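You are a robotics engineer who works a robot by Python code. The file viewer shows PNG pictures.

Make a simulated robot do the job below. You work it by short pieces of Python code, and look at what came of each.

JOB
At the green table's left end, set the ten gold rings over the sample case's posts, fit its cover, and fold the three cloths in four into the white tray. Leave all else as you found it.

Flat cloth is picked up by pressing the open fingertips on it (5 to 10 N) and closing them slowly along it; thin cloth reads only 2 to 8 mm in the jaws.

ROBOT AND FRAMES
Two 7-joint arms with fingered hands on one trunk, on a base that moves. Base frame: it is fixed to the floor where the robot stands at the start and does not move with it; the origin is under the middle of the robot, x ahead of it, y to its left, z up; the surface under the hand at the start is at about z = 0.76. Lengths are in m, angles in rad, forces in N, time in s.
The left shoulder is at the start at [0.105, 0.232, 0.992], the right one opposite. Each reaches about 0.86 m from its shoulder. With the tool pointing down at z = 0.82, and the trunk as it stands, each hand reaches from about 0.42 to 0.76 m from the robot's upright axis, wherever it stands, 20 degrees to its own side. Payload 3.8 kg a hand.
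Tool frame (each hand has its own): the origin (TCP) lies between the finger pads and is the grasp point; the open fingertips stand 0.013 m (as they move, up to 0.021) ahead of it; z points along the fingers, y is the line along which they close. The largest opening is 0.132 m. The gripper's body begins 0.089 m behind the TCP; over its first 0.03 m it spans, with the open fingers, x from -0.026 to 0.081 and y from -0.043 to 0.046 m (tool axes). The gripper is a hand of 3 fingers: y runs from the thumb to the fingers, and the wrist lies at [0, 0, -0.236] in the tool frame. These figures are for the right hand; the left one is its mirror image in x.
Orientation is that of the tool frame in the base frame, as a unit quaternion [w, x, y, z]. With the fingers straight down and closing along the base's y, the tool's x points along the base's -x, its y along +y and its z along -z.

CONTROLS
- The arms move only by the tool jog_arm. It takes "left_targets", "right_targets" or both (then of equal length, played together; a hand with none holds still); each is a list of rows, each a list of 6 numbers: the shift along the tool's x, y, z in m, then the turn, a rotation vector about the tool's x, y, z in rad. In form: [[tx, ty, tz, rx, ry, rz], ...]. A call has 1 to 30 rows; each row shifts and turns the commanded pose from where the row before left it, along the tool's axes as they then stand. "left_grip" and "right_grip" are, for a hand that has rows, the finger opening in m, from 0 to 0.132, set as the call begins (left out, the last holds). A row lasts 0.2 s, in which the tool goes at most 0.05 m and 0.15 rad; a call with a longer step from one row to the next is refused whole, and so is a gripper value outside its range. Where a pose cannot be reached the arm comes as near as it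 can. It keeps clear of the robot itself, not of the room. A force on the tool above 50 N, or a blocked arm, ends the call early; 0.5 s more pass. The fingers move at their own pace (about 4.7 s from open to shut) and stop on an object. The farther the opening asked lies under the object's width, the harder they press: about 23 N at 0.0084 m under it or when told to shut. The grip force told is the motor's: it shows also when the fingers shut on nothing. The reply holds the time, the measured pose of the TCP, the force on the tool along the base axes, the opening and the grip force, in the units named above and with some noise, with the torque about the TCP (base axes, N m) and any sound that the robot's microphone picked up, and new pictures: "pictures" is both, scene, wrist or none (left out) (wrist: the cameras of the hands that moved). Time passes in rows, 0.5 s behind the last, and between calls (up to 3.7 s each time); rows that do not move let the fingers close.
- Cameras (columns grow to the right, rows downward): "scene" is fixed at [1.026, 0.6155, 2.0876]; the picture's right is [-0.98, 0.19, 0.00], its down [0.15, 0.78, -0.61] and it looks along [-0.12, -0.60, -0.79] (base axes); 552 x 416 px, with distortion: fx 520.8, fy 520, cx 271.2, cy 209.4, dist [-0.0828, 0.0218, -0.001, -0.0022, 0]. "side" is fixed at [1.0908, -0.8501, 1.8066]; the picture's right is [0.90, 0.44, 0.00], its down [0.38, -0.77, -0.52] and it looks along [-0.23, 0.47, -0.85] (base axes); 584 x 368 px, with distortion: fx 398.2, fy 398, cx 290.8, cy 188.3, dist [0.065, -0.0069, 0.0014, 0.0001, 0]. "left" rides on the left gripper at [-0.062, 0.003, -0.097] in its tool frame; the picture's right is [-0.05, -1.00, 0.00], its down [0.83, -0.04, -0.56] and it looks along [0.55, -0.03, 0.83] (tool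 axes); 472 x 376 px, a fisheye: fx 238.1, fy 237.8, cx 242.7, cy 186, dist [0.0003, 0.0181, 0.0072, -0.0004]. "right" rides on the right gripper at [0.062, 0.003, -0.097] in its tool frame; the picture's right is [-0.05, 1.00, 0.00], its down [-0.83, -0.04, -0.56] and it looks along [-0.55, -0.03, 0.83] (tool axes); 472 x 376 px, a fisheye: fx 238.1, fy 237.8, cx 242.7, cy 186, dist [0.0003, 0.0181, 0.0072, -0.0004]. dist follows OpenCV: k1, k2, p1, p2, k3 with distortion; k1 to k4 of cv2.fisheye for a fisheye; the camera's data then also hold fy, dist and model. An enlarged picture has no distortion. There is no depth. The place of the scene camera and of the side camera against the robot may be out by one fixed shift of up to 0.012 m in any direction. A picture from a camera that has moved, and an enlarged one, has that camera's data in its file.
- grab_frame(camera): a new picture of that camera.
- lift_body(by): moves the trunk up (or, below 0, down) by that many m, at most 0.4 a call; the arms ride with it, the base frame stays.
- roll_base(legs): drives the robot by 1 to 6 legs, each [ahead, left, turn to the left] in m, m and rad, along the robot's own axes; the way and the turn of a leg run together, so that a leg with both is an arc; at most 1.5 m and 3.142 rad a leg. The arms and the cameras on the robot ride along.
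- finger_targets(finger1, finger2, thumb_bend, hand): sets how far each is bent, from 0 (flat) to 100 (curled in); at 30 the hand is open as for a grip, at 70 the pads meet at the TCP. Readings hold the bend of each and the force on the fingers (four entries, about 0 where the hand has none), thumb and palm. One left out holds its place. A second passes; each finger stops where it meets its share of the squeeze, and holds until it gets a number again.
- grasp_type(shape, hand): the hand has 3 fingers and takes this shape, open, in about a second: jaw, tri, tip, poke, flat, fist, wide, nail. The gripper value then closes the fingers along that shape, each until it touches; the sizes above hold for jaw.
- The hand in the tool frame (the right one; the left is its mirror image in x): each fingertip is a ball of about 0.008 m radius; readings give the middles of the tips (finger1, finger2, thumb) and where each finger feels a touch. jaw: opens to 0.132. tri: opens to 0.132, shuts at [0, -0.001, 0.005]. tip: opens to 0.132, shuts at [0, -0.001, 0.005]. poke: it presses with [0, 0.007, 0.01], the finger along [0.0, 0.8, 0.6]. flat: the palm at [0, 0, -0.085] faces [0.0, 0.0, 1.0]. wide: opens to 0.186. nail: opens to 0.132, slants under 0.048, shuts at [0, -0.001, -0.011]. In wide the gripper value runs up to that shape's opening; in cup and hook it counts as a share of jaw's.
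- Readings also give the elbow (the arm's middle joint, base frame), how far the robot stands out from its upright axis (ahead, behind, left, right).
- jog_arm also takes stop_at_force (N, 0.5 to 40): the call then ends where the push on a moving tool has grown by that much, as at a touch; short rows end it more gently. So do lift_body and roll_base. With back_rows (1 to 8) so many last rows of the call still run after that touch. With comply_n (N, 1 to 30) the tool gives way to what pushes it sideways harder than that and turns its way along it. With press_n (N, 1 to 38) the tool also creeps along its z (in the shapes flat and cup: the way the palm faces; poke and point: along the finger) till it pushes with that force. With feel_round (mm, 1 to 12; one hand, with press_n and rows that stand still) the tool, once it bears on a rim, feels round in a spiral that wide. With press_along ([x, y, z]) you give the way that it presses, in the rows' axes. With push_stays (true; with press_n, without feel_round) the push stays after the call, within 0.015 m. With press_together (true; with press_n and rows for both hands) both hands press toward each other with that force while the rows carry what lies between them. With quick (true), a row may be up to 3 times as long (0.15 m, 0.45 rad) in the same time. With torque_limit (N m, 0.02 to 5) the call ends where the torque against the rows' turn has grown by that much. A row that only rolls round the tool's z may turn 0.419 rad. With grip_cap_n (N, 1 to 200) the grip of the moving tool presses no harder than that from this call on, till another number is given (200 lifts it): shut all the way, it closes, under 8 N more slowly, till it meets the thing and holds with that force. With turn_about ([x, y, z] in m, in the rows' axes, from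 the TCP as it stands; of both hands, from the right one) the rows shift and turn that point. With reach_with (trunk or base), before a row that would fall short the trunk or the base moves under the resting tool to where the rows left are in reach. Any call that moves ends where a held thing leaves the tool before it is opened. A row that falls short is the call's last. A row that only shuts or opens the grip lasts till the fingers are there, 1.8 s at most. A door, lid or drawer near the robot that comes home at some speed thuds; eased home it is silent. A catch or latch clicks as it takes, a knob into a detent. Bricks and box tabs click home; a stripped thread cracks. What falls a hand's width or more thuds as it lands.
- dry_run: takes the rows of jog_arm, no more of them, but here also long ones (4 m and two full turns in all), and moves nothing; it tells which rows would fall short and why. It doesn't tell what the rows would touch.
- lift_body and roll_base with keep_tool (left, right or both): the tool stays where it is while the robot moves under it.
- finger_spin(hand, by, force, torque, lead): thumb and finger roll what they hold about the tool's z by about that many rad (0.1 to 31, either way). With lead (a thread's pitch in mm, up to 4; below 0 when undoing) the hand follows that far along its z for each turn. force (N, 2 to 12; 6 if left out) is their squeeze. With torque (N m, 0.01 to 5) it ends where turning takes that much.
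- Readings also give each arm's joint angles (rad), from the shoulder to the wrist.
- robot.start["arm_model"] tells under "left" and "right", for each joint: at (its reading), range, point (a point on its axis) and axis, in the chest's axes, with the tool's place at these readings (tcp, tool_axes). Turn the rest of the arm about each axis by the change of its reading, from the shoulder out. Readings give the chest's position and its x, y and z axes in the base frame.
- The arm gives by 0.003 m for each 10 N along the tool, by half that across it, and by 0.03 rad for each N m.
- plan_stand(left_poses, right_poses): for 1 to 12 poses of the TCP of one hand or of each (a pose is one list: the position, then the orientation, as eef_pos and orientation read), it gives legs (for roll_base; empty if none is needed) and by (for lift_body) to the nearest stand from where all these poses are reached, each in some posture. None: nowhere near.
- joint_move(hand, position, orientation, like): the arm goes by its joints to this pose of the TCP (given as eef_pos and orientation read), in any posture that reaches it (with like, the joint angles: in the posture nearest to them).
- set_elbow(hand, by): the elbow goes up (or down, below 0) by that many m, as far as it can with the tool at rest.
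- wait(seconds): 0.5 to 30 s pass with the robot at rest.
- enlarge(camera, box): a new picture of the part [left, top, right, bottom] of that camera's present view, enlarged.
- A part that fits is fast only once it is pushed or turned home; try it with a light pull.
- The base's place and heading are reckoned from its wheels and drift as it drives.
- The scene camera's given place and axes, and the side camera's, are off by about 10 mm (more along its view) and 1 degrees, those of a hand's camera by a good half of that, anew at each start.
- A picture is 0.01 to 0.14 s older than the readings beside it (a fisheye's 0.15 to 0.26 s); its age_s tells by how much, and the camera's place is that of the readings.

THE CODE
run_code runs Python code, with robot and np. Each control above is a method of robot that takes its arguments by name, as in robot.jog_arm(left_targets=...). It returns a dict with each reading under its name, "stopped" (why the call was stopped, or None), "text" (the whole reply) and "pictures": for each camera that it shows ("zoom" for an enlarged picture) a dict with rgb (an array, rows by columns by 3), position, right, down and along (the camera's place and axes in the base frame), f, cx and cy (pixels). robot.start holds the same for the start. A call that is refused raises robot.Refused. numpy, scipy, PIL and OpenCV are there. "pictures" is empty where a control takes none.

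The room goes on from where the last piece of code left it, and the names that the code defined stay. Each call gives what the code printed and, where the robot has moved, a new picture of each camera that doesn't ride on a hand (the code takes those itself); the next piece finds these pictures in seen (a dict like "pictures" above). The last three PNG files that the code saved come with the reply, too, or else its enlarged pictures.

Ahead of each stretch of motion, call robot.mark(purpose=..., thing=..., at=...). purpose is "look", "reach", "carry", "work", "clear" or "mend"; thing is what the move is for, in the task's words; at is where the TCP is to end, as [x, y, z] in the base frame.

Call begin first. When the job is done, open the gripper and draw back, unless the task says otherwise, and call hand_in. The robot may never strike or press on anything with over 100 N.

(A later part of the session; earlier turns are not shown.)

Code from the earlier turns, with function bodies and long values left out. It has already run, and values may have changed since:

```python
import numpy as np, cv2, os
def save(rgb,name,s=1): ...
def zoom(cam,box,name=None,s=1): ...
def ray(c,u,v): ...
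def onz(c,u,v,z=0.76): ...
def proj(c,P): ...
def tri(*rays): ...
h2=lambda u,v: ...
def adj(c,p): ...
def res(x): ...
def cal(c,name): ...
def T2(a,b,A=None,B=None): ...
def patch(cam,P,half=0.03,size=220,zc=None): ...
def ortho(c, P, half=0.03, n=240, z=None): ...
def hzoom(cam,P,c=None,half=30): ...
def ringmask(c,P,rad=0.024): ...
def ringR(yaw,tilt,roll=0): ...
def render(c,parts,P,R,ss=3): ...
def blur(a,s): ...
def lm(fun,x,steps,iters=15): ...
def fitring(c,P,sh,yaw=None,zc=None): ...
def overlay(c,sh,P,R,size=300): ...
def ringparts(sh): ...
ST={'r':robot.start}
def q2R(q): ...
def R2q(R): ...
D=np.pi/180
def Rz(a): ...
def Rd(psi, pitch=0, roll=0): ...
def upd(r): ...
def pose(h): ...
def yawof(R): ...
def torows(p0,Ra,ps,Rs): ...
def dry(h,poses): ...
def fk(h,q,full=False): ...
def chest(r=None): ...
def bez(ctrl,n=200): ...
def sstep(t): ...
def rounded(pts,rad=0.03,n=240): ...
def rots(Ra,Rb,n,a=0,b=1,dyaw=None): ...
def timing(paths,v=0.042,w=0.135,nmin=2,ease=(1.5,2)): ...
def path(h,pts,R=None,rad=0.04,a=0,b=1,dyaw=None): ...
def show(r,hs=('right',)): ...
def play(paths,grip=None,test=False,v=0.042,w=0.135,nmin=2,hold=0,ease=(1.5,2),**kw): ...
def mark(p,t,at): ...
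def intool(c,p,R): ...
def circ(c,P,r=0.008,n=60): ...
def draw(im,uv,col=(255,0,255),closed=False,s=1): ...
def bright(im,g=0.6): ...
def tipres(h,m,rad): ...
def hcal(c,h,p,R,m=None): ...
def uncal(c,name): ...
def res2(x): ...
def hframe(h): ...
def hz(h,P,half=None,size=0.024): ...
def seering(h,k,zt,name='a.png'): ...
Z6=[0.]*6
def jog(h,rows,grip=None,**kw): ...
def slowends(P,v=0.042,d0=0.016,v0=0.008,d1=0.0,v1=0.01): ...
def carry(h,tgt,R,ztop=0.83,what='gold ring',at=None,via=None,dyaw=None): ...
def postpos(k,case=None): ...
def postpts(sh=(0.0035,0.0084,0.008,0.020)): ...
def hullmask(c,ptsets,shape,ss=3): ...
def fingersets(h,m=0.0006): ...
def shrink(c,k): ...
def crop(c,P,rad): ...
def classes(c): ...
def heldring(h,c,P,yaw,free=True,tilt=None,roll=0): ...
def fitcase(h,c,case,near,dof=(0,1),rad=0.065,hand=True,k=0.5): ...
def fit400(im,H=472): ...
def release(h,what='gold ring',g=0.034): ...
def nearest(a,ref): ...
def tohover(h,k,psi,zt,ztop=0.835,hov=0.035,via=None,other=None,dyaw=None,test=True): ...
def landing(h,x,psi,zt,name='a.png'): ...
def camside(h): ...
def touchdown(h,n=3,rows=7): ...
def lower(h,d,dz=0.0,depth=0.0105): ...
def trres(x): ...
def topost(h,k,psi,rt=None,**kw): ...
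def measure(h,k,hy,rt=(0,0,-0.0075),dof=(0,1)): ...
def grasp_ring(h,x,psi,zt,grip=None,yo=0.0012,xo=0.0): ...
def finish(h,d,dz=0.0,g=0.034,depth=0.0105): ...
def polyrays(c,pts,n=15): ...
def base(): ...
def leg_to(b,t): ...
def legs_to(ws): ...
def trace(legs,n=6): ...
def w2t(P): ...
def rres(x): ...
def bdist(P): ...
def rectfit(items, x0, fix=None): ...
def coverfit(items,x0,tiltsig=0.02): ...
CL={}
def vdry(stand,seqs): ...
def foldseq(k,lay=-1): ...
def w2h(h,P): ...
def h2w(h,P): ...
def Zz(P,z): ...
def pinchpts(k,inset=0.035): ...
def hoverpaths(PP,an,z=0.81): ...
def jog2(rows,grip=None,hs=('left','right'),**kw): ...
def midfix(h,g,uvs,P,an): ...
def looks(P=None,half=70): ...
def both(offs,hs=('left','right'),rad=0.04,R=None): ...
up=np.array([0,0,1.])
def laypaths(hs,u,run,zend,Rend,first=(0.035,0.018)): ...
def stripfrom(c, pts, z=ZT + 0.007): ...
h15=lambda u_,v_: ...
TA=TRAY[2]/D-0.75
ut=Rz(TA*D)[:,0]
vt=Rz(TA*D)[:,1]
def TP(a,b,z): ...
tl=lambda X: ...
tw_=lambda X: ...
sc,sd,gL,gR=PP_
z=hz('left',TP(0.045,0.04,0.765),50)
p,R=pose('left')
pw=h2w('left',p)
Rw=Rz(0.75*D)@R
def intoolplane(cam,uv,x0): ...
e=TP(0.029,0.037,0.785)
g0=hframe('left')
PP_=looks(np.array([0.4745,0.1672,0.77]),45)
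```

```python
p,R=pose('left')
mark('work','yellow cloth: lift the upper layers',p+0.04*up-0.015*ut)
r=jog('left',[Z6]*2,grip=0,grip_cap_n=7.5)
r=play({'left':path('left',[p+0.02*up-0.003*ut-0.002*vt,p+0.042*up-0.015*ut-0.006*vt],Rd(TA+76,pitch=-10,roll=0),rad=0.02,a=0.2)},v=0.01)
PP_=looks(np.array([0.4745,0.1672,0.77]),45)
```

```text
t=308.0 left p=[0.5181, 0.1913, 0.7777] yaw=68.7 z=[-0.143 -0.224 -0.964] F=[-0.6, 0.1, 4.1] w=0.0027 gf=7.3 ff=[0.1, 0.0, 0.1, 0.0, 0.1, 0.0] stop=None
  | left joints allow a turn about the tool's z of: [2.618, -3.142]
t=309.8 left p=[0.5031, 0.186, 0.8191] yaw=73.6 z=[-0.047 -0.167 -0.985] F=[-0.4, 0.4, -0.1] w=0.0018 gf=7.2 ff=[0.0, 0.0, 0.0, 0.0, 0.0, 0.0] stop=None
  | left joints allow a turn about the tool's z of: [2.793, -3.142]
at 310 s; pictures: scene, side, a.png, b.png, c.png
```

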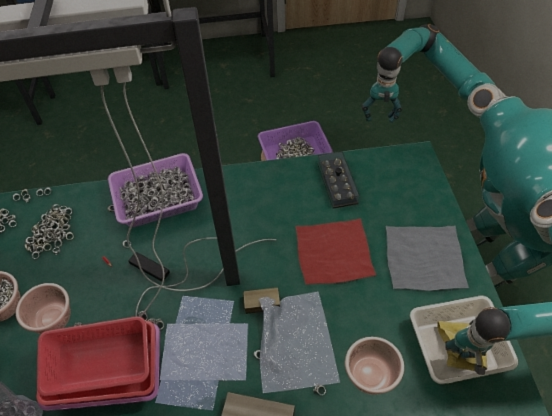

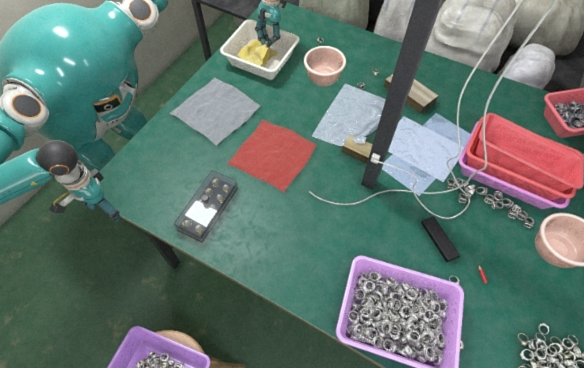

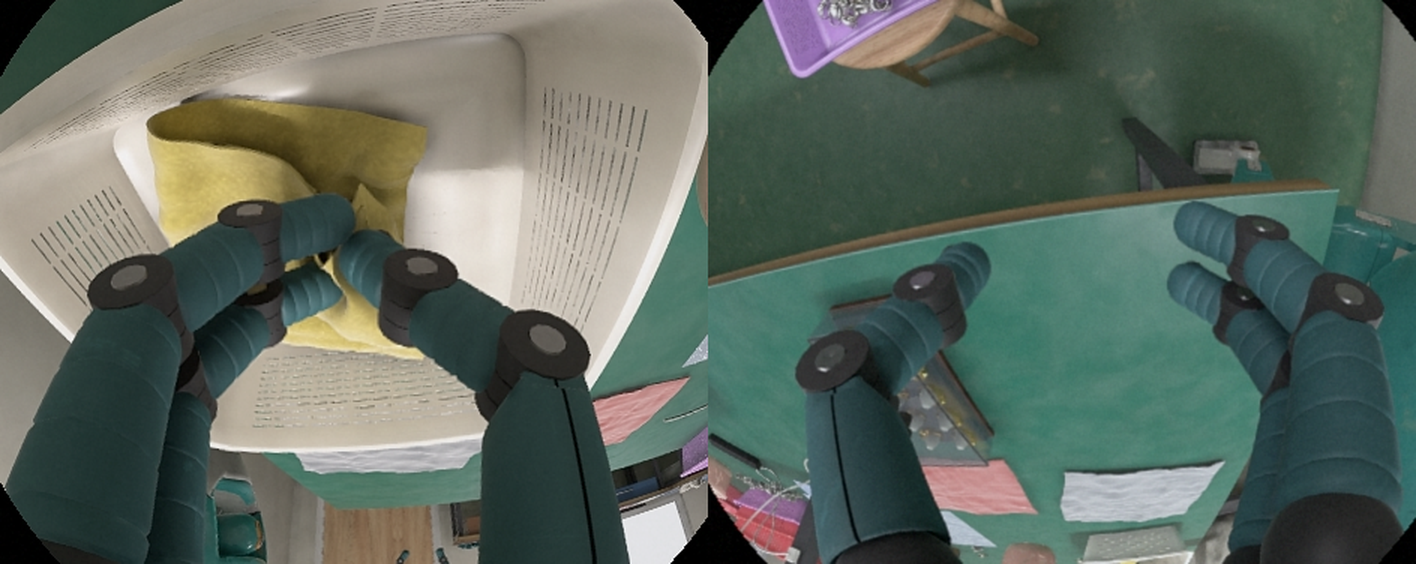

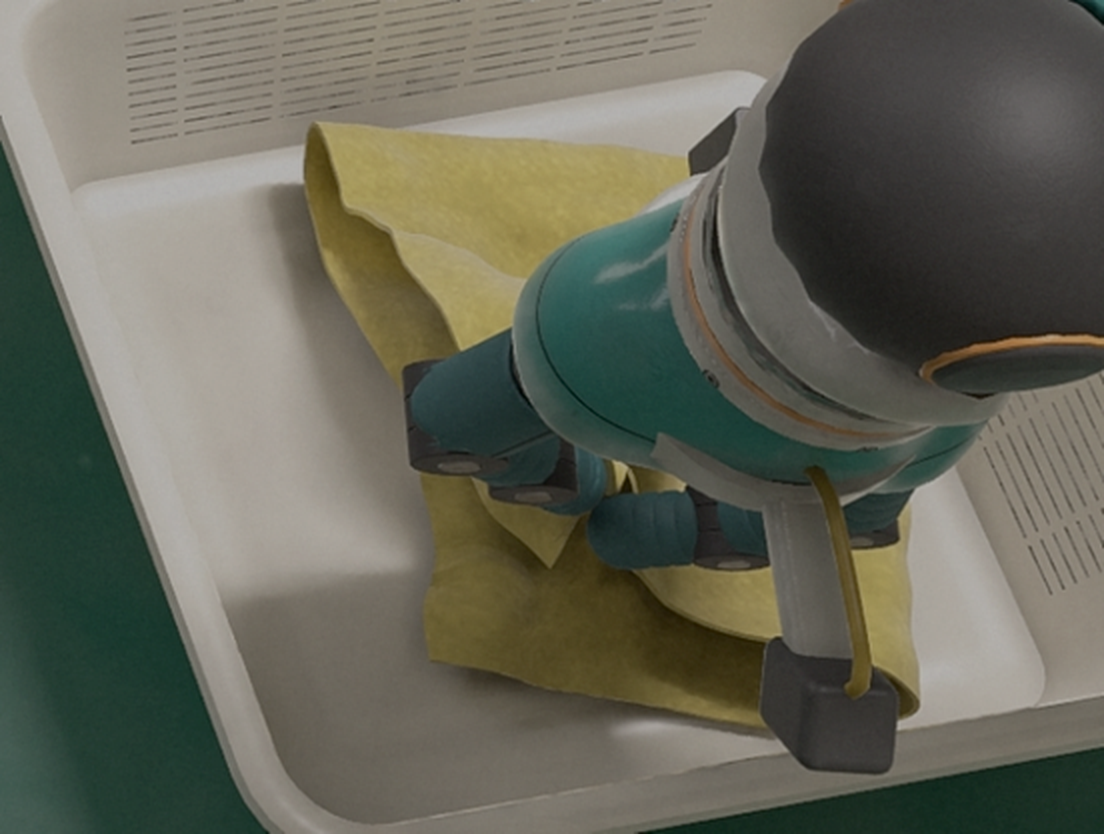

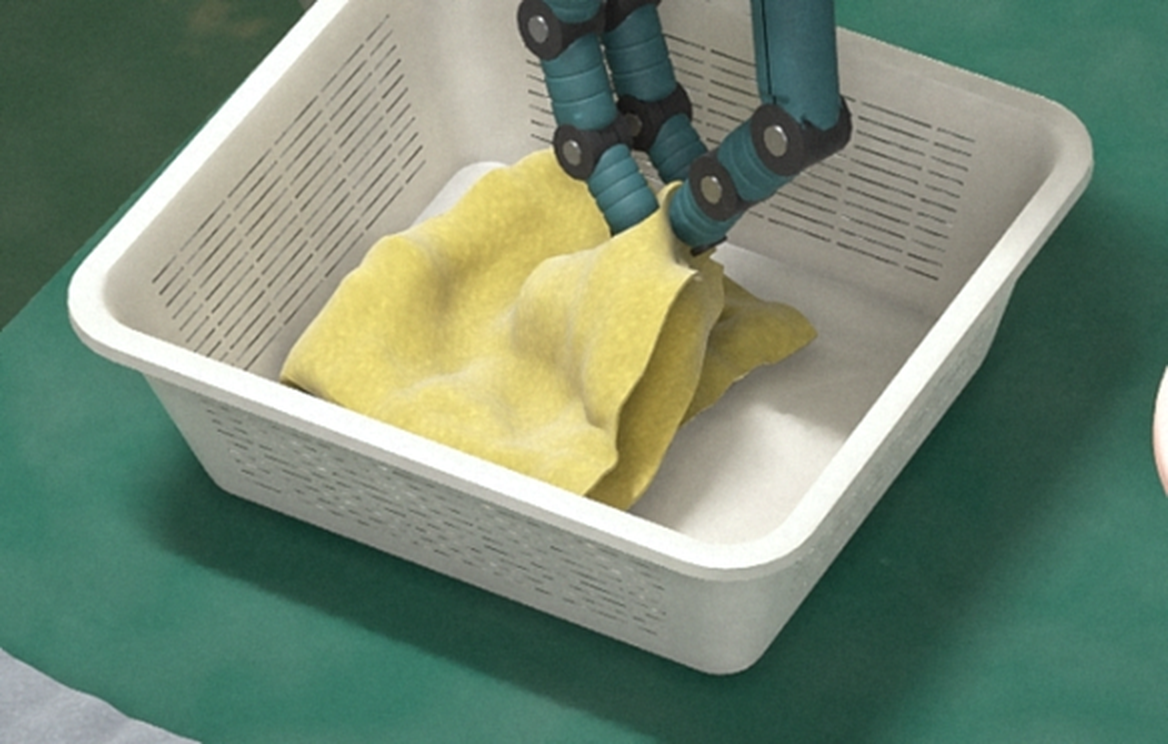

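```python
sc,sd,gL,gR=PP_
z=hz('left',TP(0.0,0.035,0.775),75);save(bright(z['rgb'],0.75),'a.png',2)
z3=cal(zoom('scene',[444,340,492,378]),'scene');save(bright(z3['rgb'],0.5),'b.png',2)
z2=cal(zoom('side',[250,36,286,66]),'side');save(bright(z2['rgb'],0.8),'c.png',2)
X,e=T2((430,660),(817,333),sc,sd);print('L1',tw_(X),e,tl(onz(gL,*h15(427,128),0.764)))
X,e=T2((552,568),(722,262),sc,sd);print('held corner',tw_(X),e)
print('outer loop',tl(onz(gL,*h15(148,125),0.774)), 'tcp',tl(pose('left')[0]))
```

```text
L1 [0.0475 0.0465 0.7683] [2.569686484158242e-05, 2.5696864841463637e-05] [0.0445 0.0443 0.764 ]
held corner [0.0217 0.0384 0.7897] [0.00021283628502474393, 0.0002128362850246972]
outer loop [-0.059   0.0757  0.774 ] tcp [0.0124 0.0287 0.8191]
at 310 s; pictures: a.png, b.png, c.png
```

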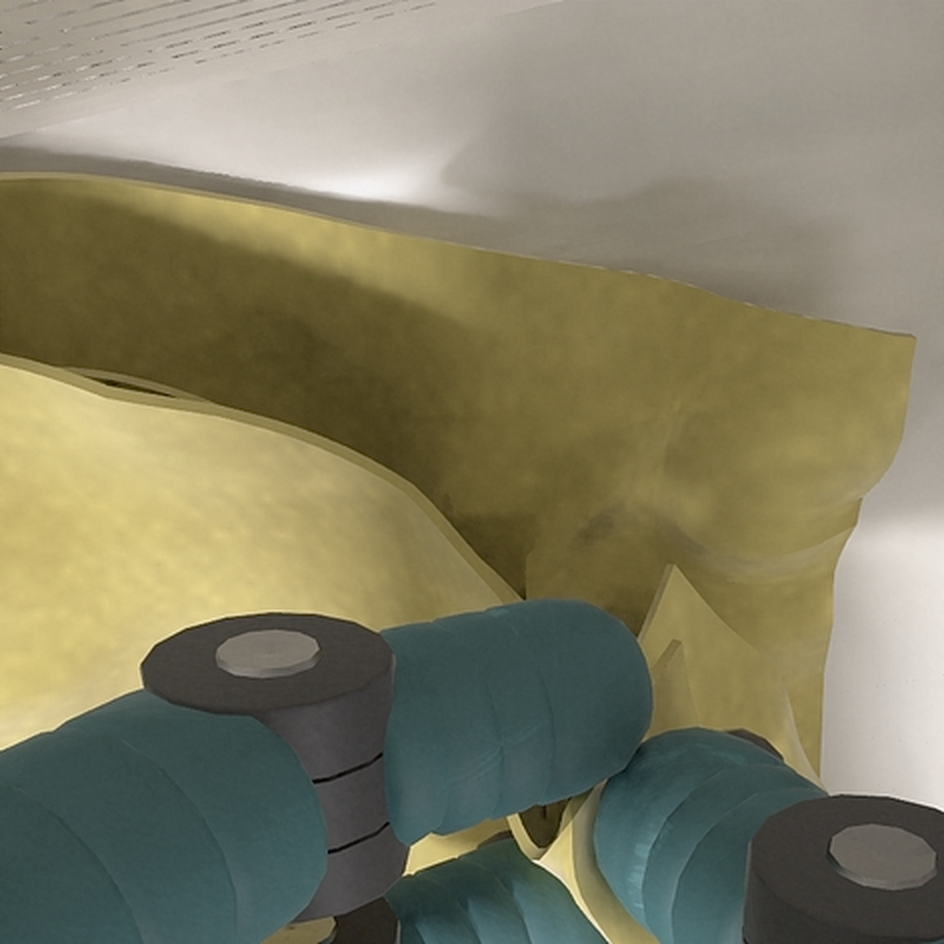

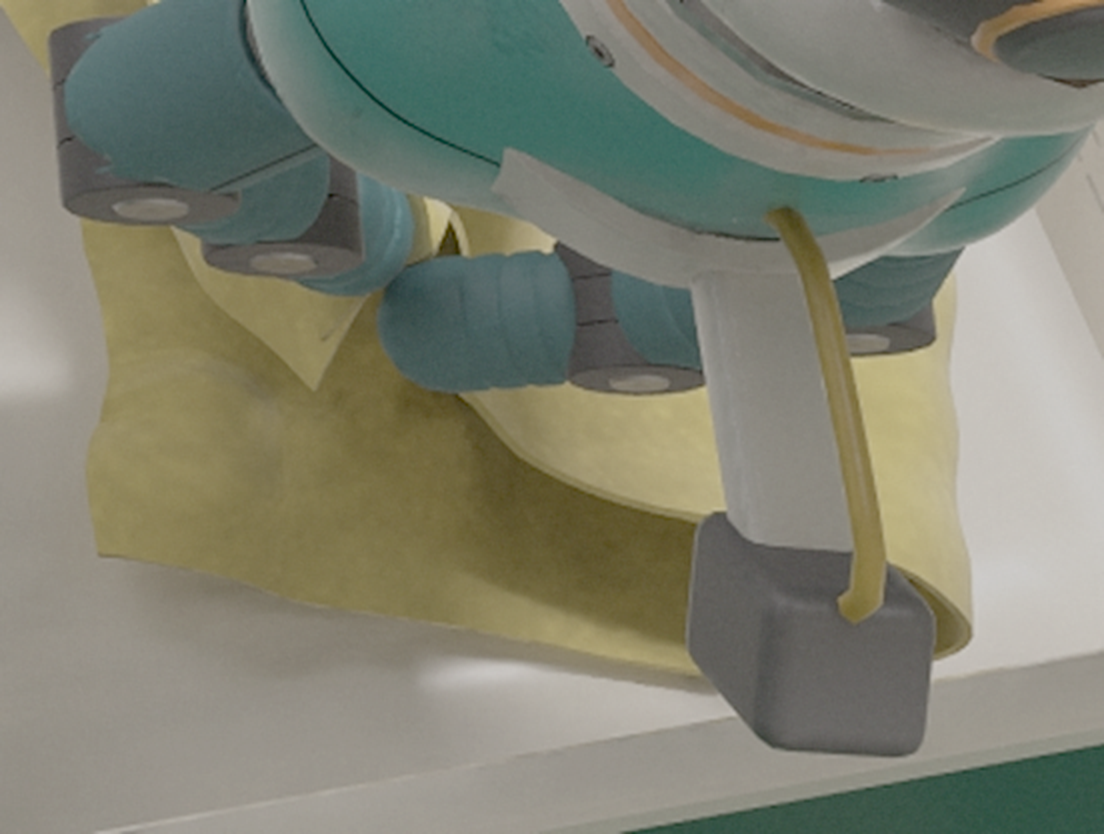

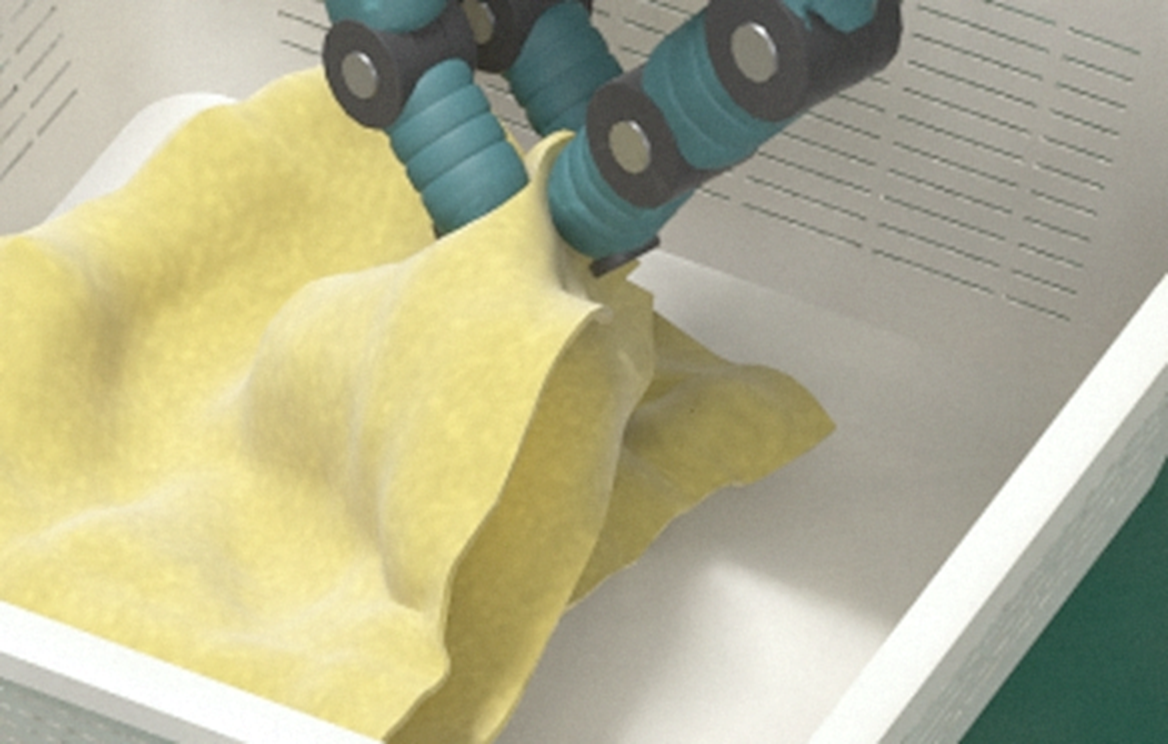

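```python
zs=[hz('left',TP(0.012,0.03,0.768),36) for i in range(5)]
im=np.mean([z['rgb'].astype(float) for z in zs],0);g=im.mean(2)
lo,hi=np.percentile(g,[2,90]);save((np.clip((im-lo*0.6)/(hi*1.25-lo*0.6),0,1)**0.8*255).astype(np.uint8),'a.png',2);zL=zs[0]
zs=[cal(zoom('scene',[454,354,478,372]),'scene') for i in range(5)]
im=np.mean([z['rgb'].astype(float) for z in zs],0);save((np.clip(im/130,0,1)**0.8*255).astype(np.uint8),'b.png',2);zS=zs[0]
```

```text
at 310 s; pictures: a.png, b.png
```

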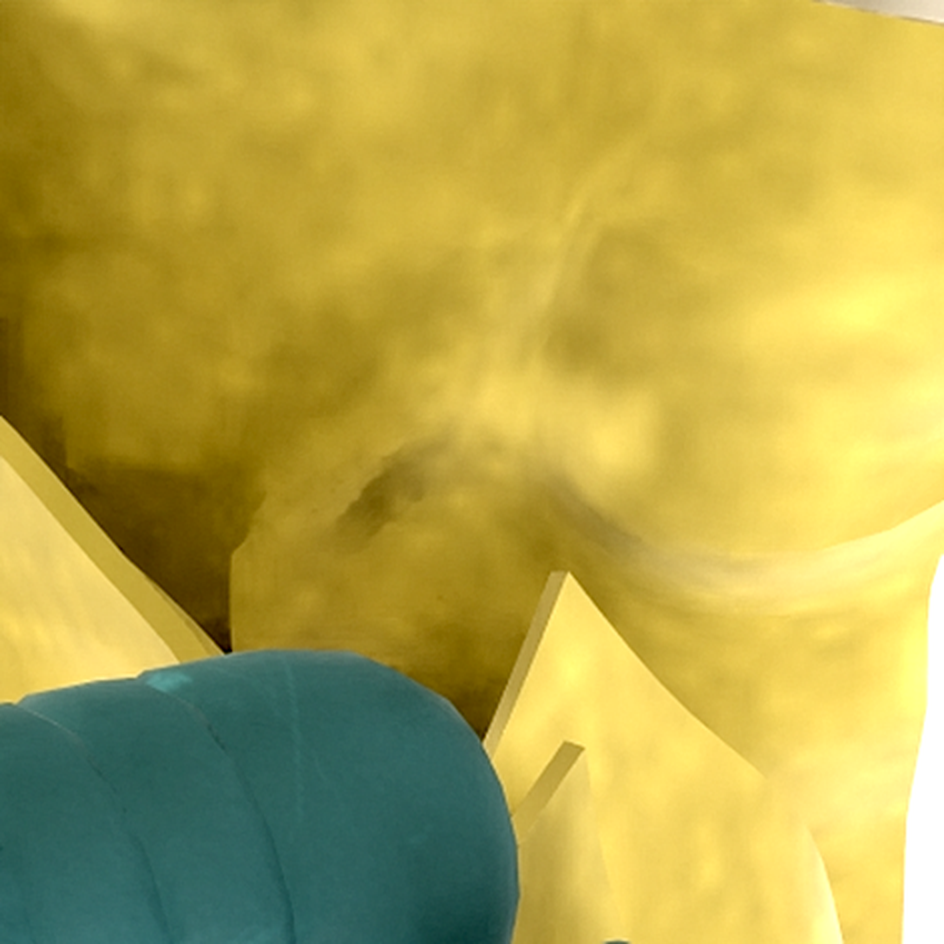

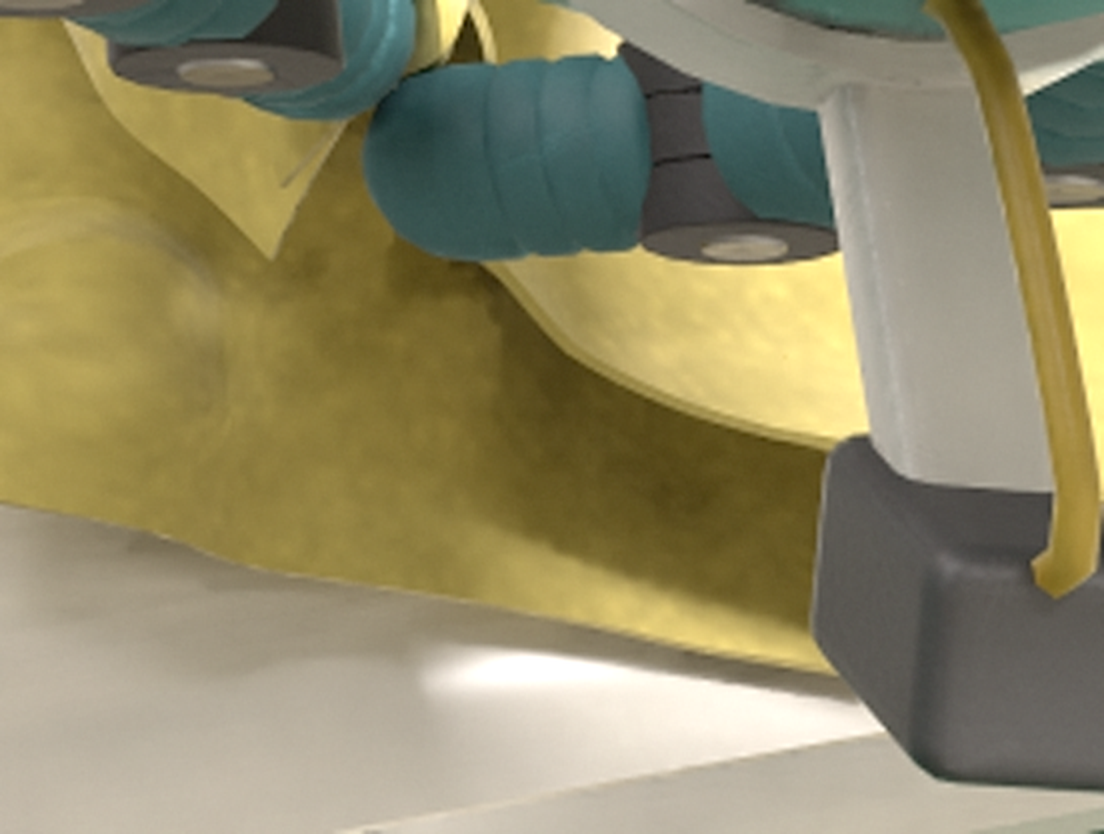

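```python
mark('work','yellow cloth: lay the upper layers on the bottom one',TP(0.002,0.049,0.803))
r=play({'left':path('left',[TP(-0.014,0.046,0.824),TP(-0.012,0.05,0.812),TP(0.002,0.049,0.803)],Rd(TA+75,pitch=-4,roll=-8),rad=0.008,b=0.8)},v=0.011)
PP_=looks(np.array([0.4745,0.1672,0.77]),45)
```

```text
t=311.5 left p=[0.4934, 0.2063, 0.8025] yaw=72.3 z=[ 0.108 -0.106 -0.988] F=[-0.6, 0.2, 0.1] w=0.002 gf=7.6 ff=[0.0, 0.0, 0.0, 0.0, 0.0, 0.0] stop=None
  | left joints allow a turn about the tool's z of: [2.793, -3.665]
at 312 s; pictures: scene, side, a.png, b.png, c.png
```

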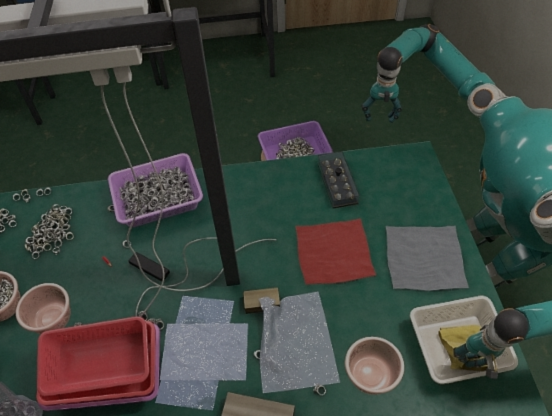

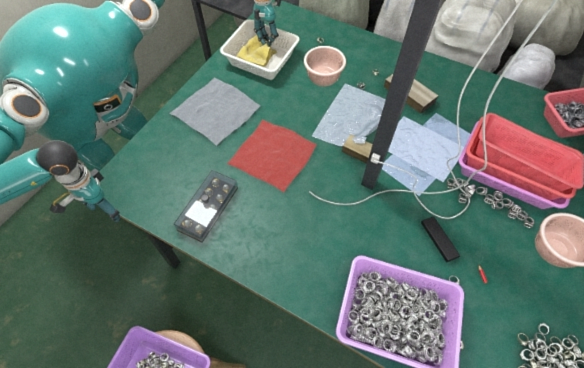

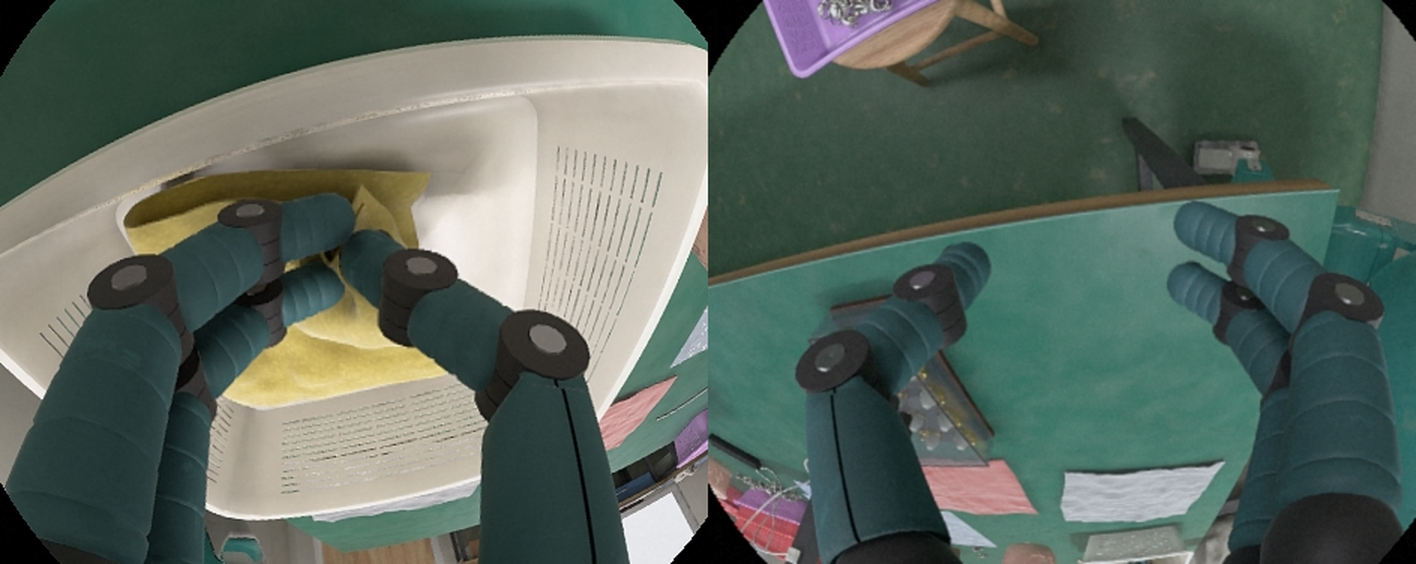

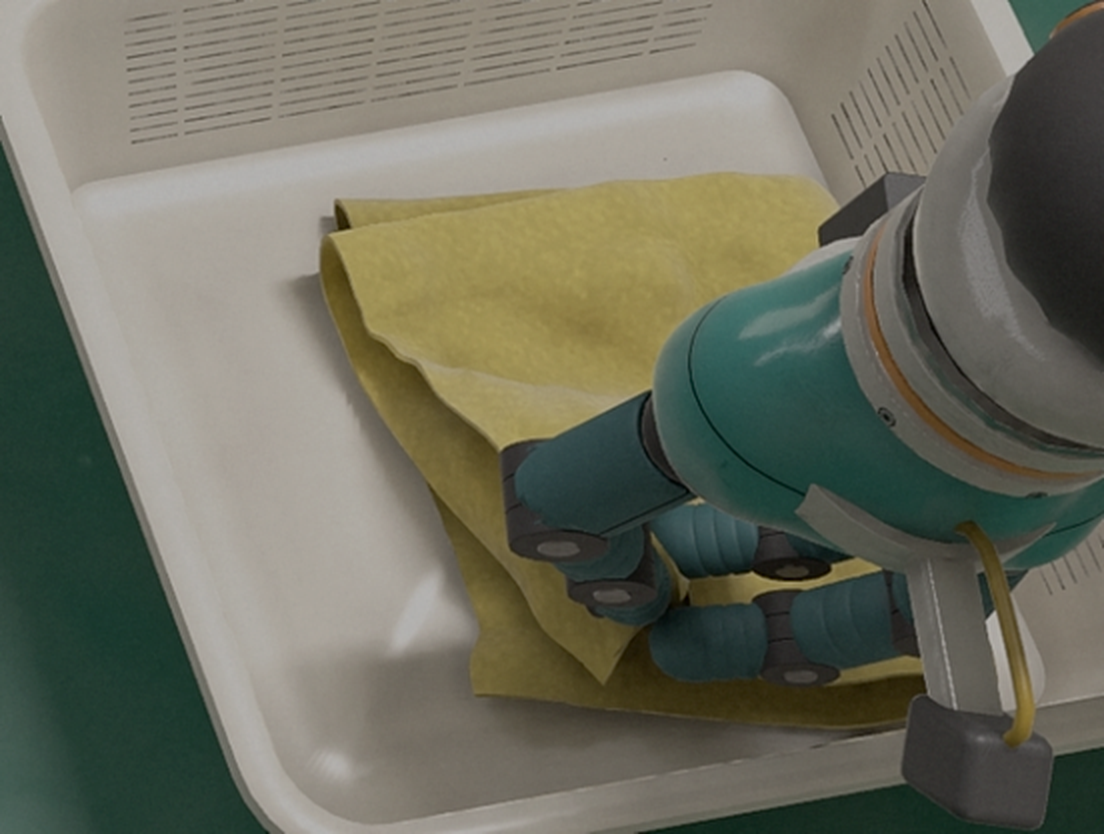

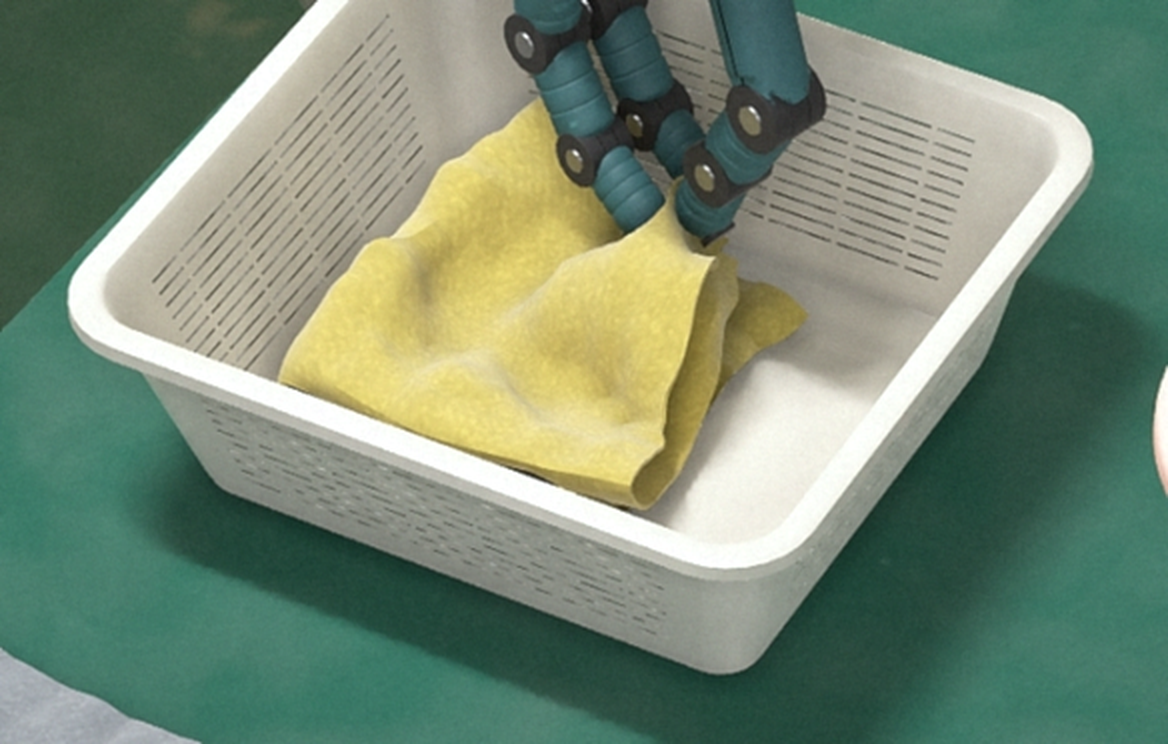

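```python
p,R=pose('left');n_=Rz((TA-15)*D)[:,0]
mark('clear','yellow cloth',TP(0.01,0.02,0.88))
r=play({'left':path('left',[p+0.011*n_-0.002*up])},grip={'left':0.034},v=0.003,nmin=4,grip_cap_n=200)
r=play({'left':path('left',[p+0.011*n_+0.04*up,TP(0.005,0.02,0.875)],Rd(TA+77),rad=0.02,a=0.3)},v=0.025)
PP_=looks(np.array([0.4745,0.1672,0.77]),45)
```

```text
t=313.7 left p=[0.5042, 0.2035, 0.8006] yaw=72.3 z=[ 0.109 -0.105 -0.988] F=[-0.5, 0.3, 0.2] w=0.0335 gf=0.0 ff=[0.1, 0.0, 0.0, 0.1, 0.1, 0.1] stop=None
  | left joints allow a turn about the tool's z of: [2.793, -3.665]
t=315.0 left p=[0.495, 0.1773, 0.8755] yaw=74.5 z=[ 0.001 -0.002 -1.   ] F=[-0.5, 0.7, -0.1] w=0.0335 gf=0.0 ff=[0.0, 0.1, 0.1, 0.0, 0.0, 0.1] stop=None
  | left joints allow a turn about the tool's z of: [3.142, -2.967]
at 315 s; pictures: scene, side, a.png, b.png, c.png
```

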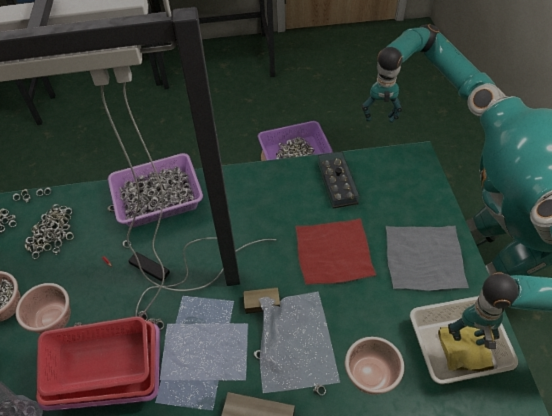

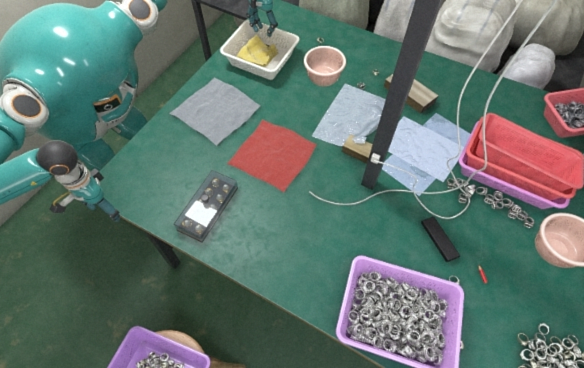

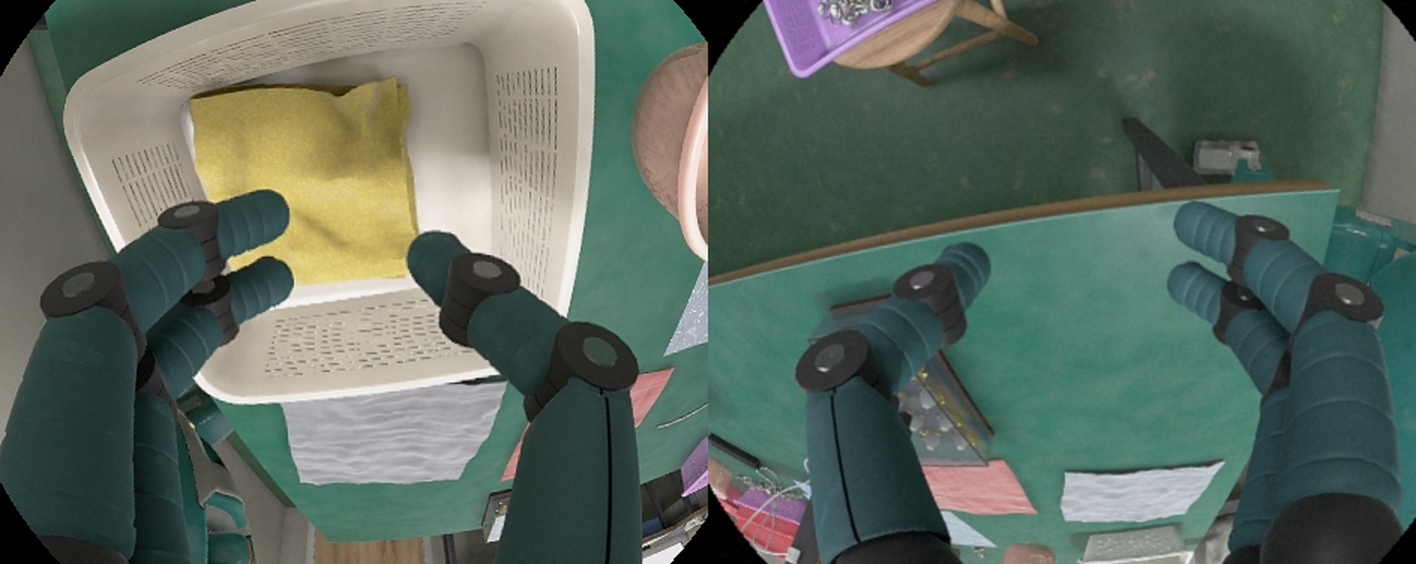

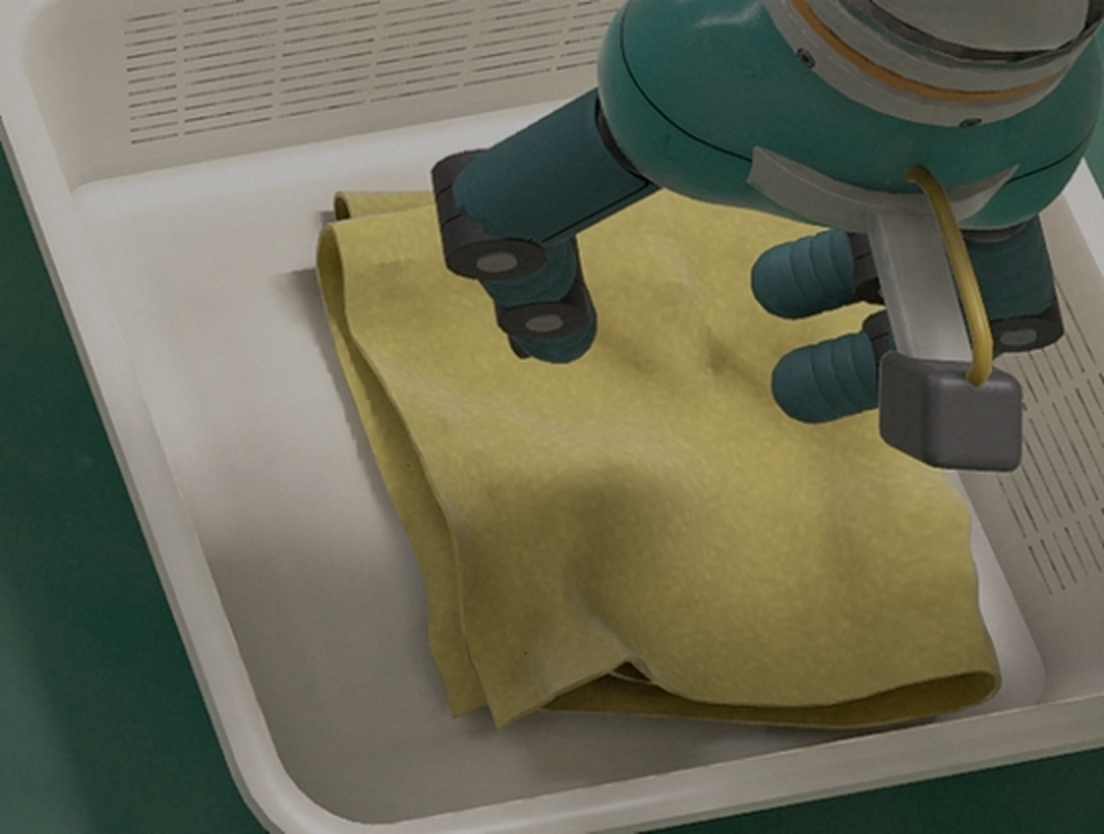

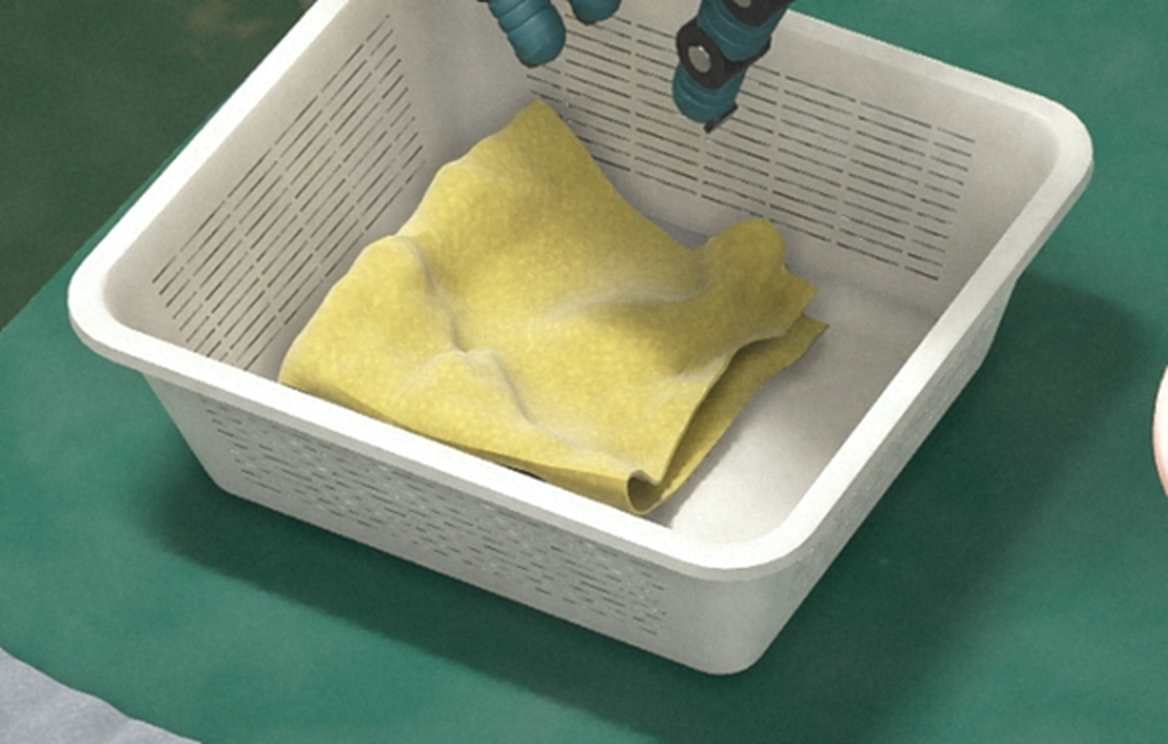

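```python
PP,an=pinchpts('G');u=Rz(an*D)[:,0];v=Rz(an*D)[:,1];hs=('left','right')
PPs={h:PP[h]+0.007*u for h in hs}
print(PPs,an)
pa=hoverpaths(PPs,an)
if play(pa,test=True):
    mark('reach','grey cloth',Zz(PPs['left'],0.78))
    r=play(pa,grip={'left':0.05,'right':0.05},grip_cap_n=200)
    LK=looks(Zz(CL['G']['c'],0.76),75)
```

```text
{'left': array([ 0.487 , -0.0527,  0.7606]), 'right': array([ 0.4584, -0.2024,  0.7606])} -13.629778099276454
13 rows: every row is in reach
t=318.0 left p=[0.4872, -0.053, 0.8096] yaw=76.2 z=[-0.001  0.002 -1.   ] F=[-0.2, 0.5, 0.2] w=0.0493 gf=0.1 ff=[0.0, 0.0, 0.1, 0.1, 0.1, 0.1] stop=None
t=318.0 right p=[0.458, -0.2024, 0.8096] yaw=76.6 z=[ 0.003 -0.    -1.   ] F=[-0.2, 0.1, 0.4] w=0.0498 gf=0.1 ff=[0.0, 0.0, 0.0, 0.1, 0.1, 0.0] stop=None
  | left joints allow a turn about the tool's z of: [4.014, -1.92] | right joints allow a turn about the tool's z of: [4.189, -1.745]
at 318 s; pictures: scene, side, a.png, b.png, c.png
```

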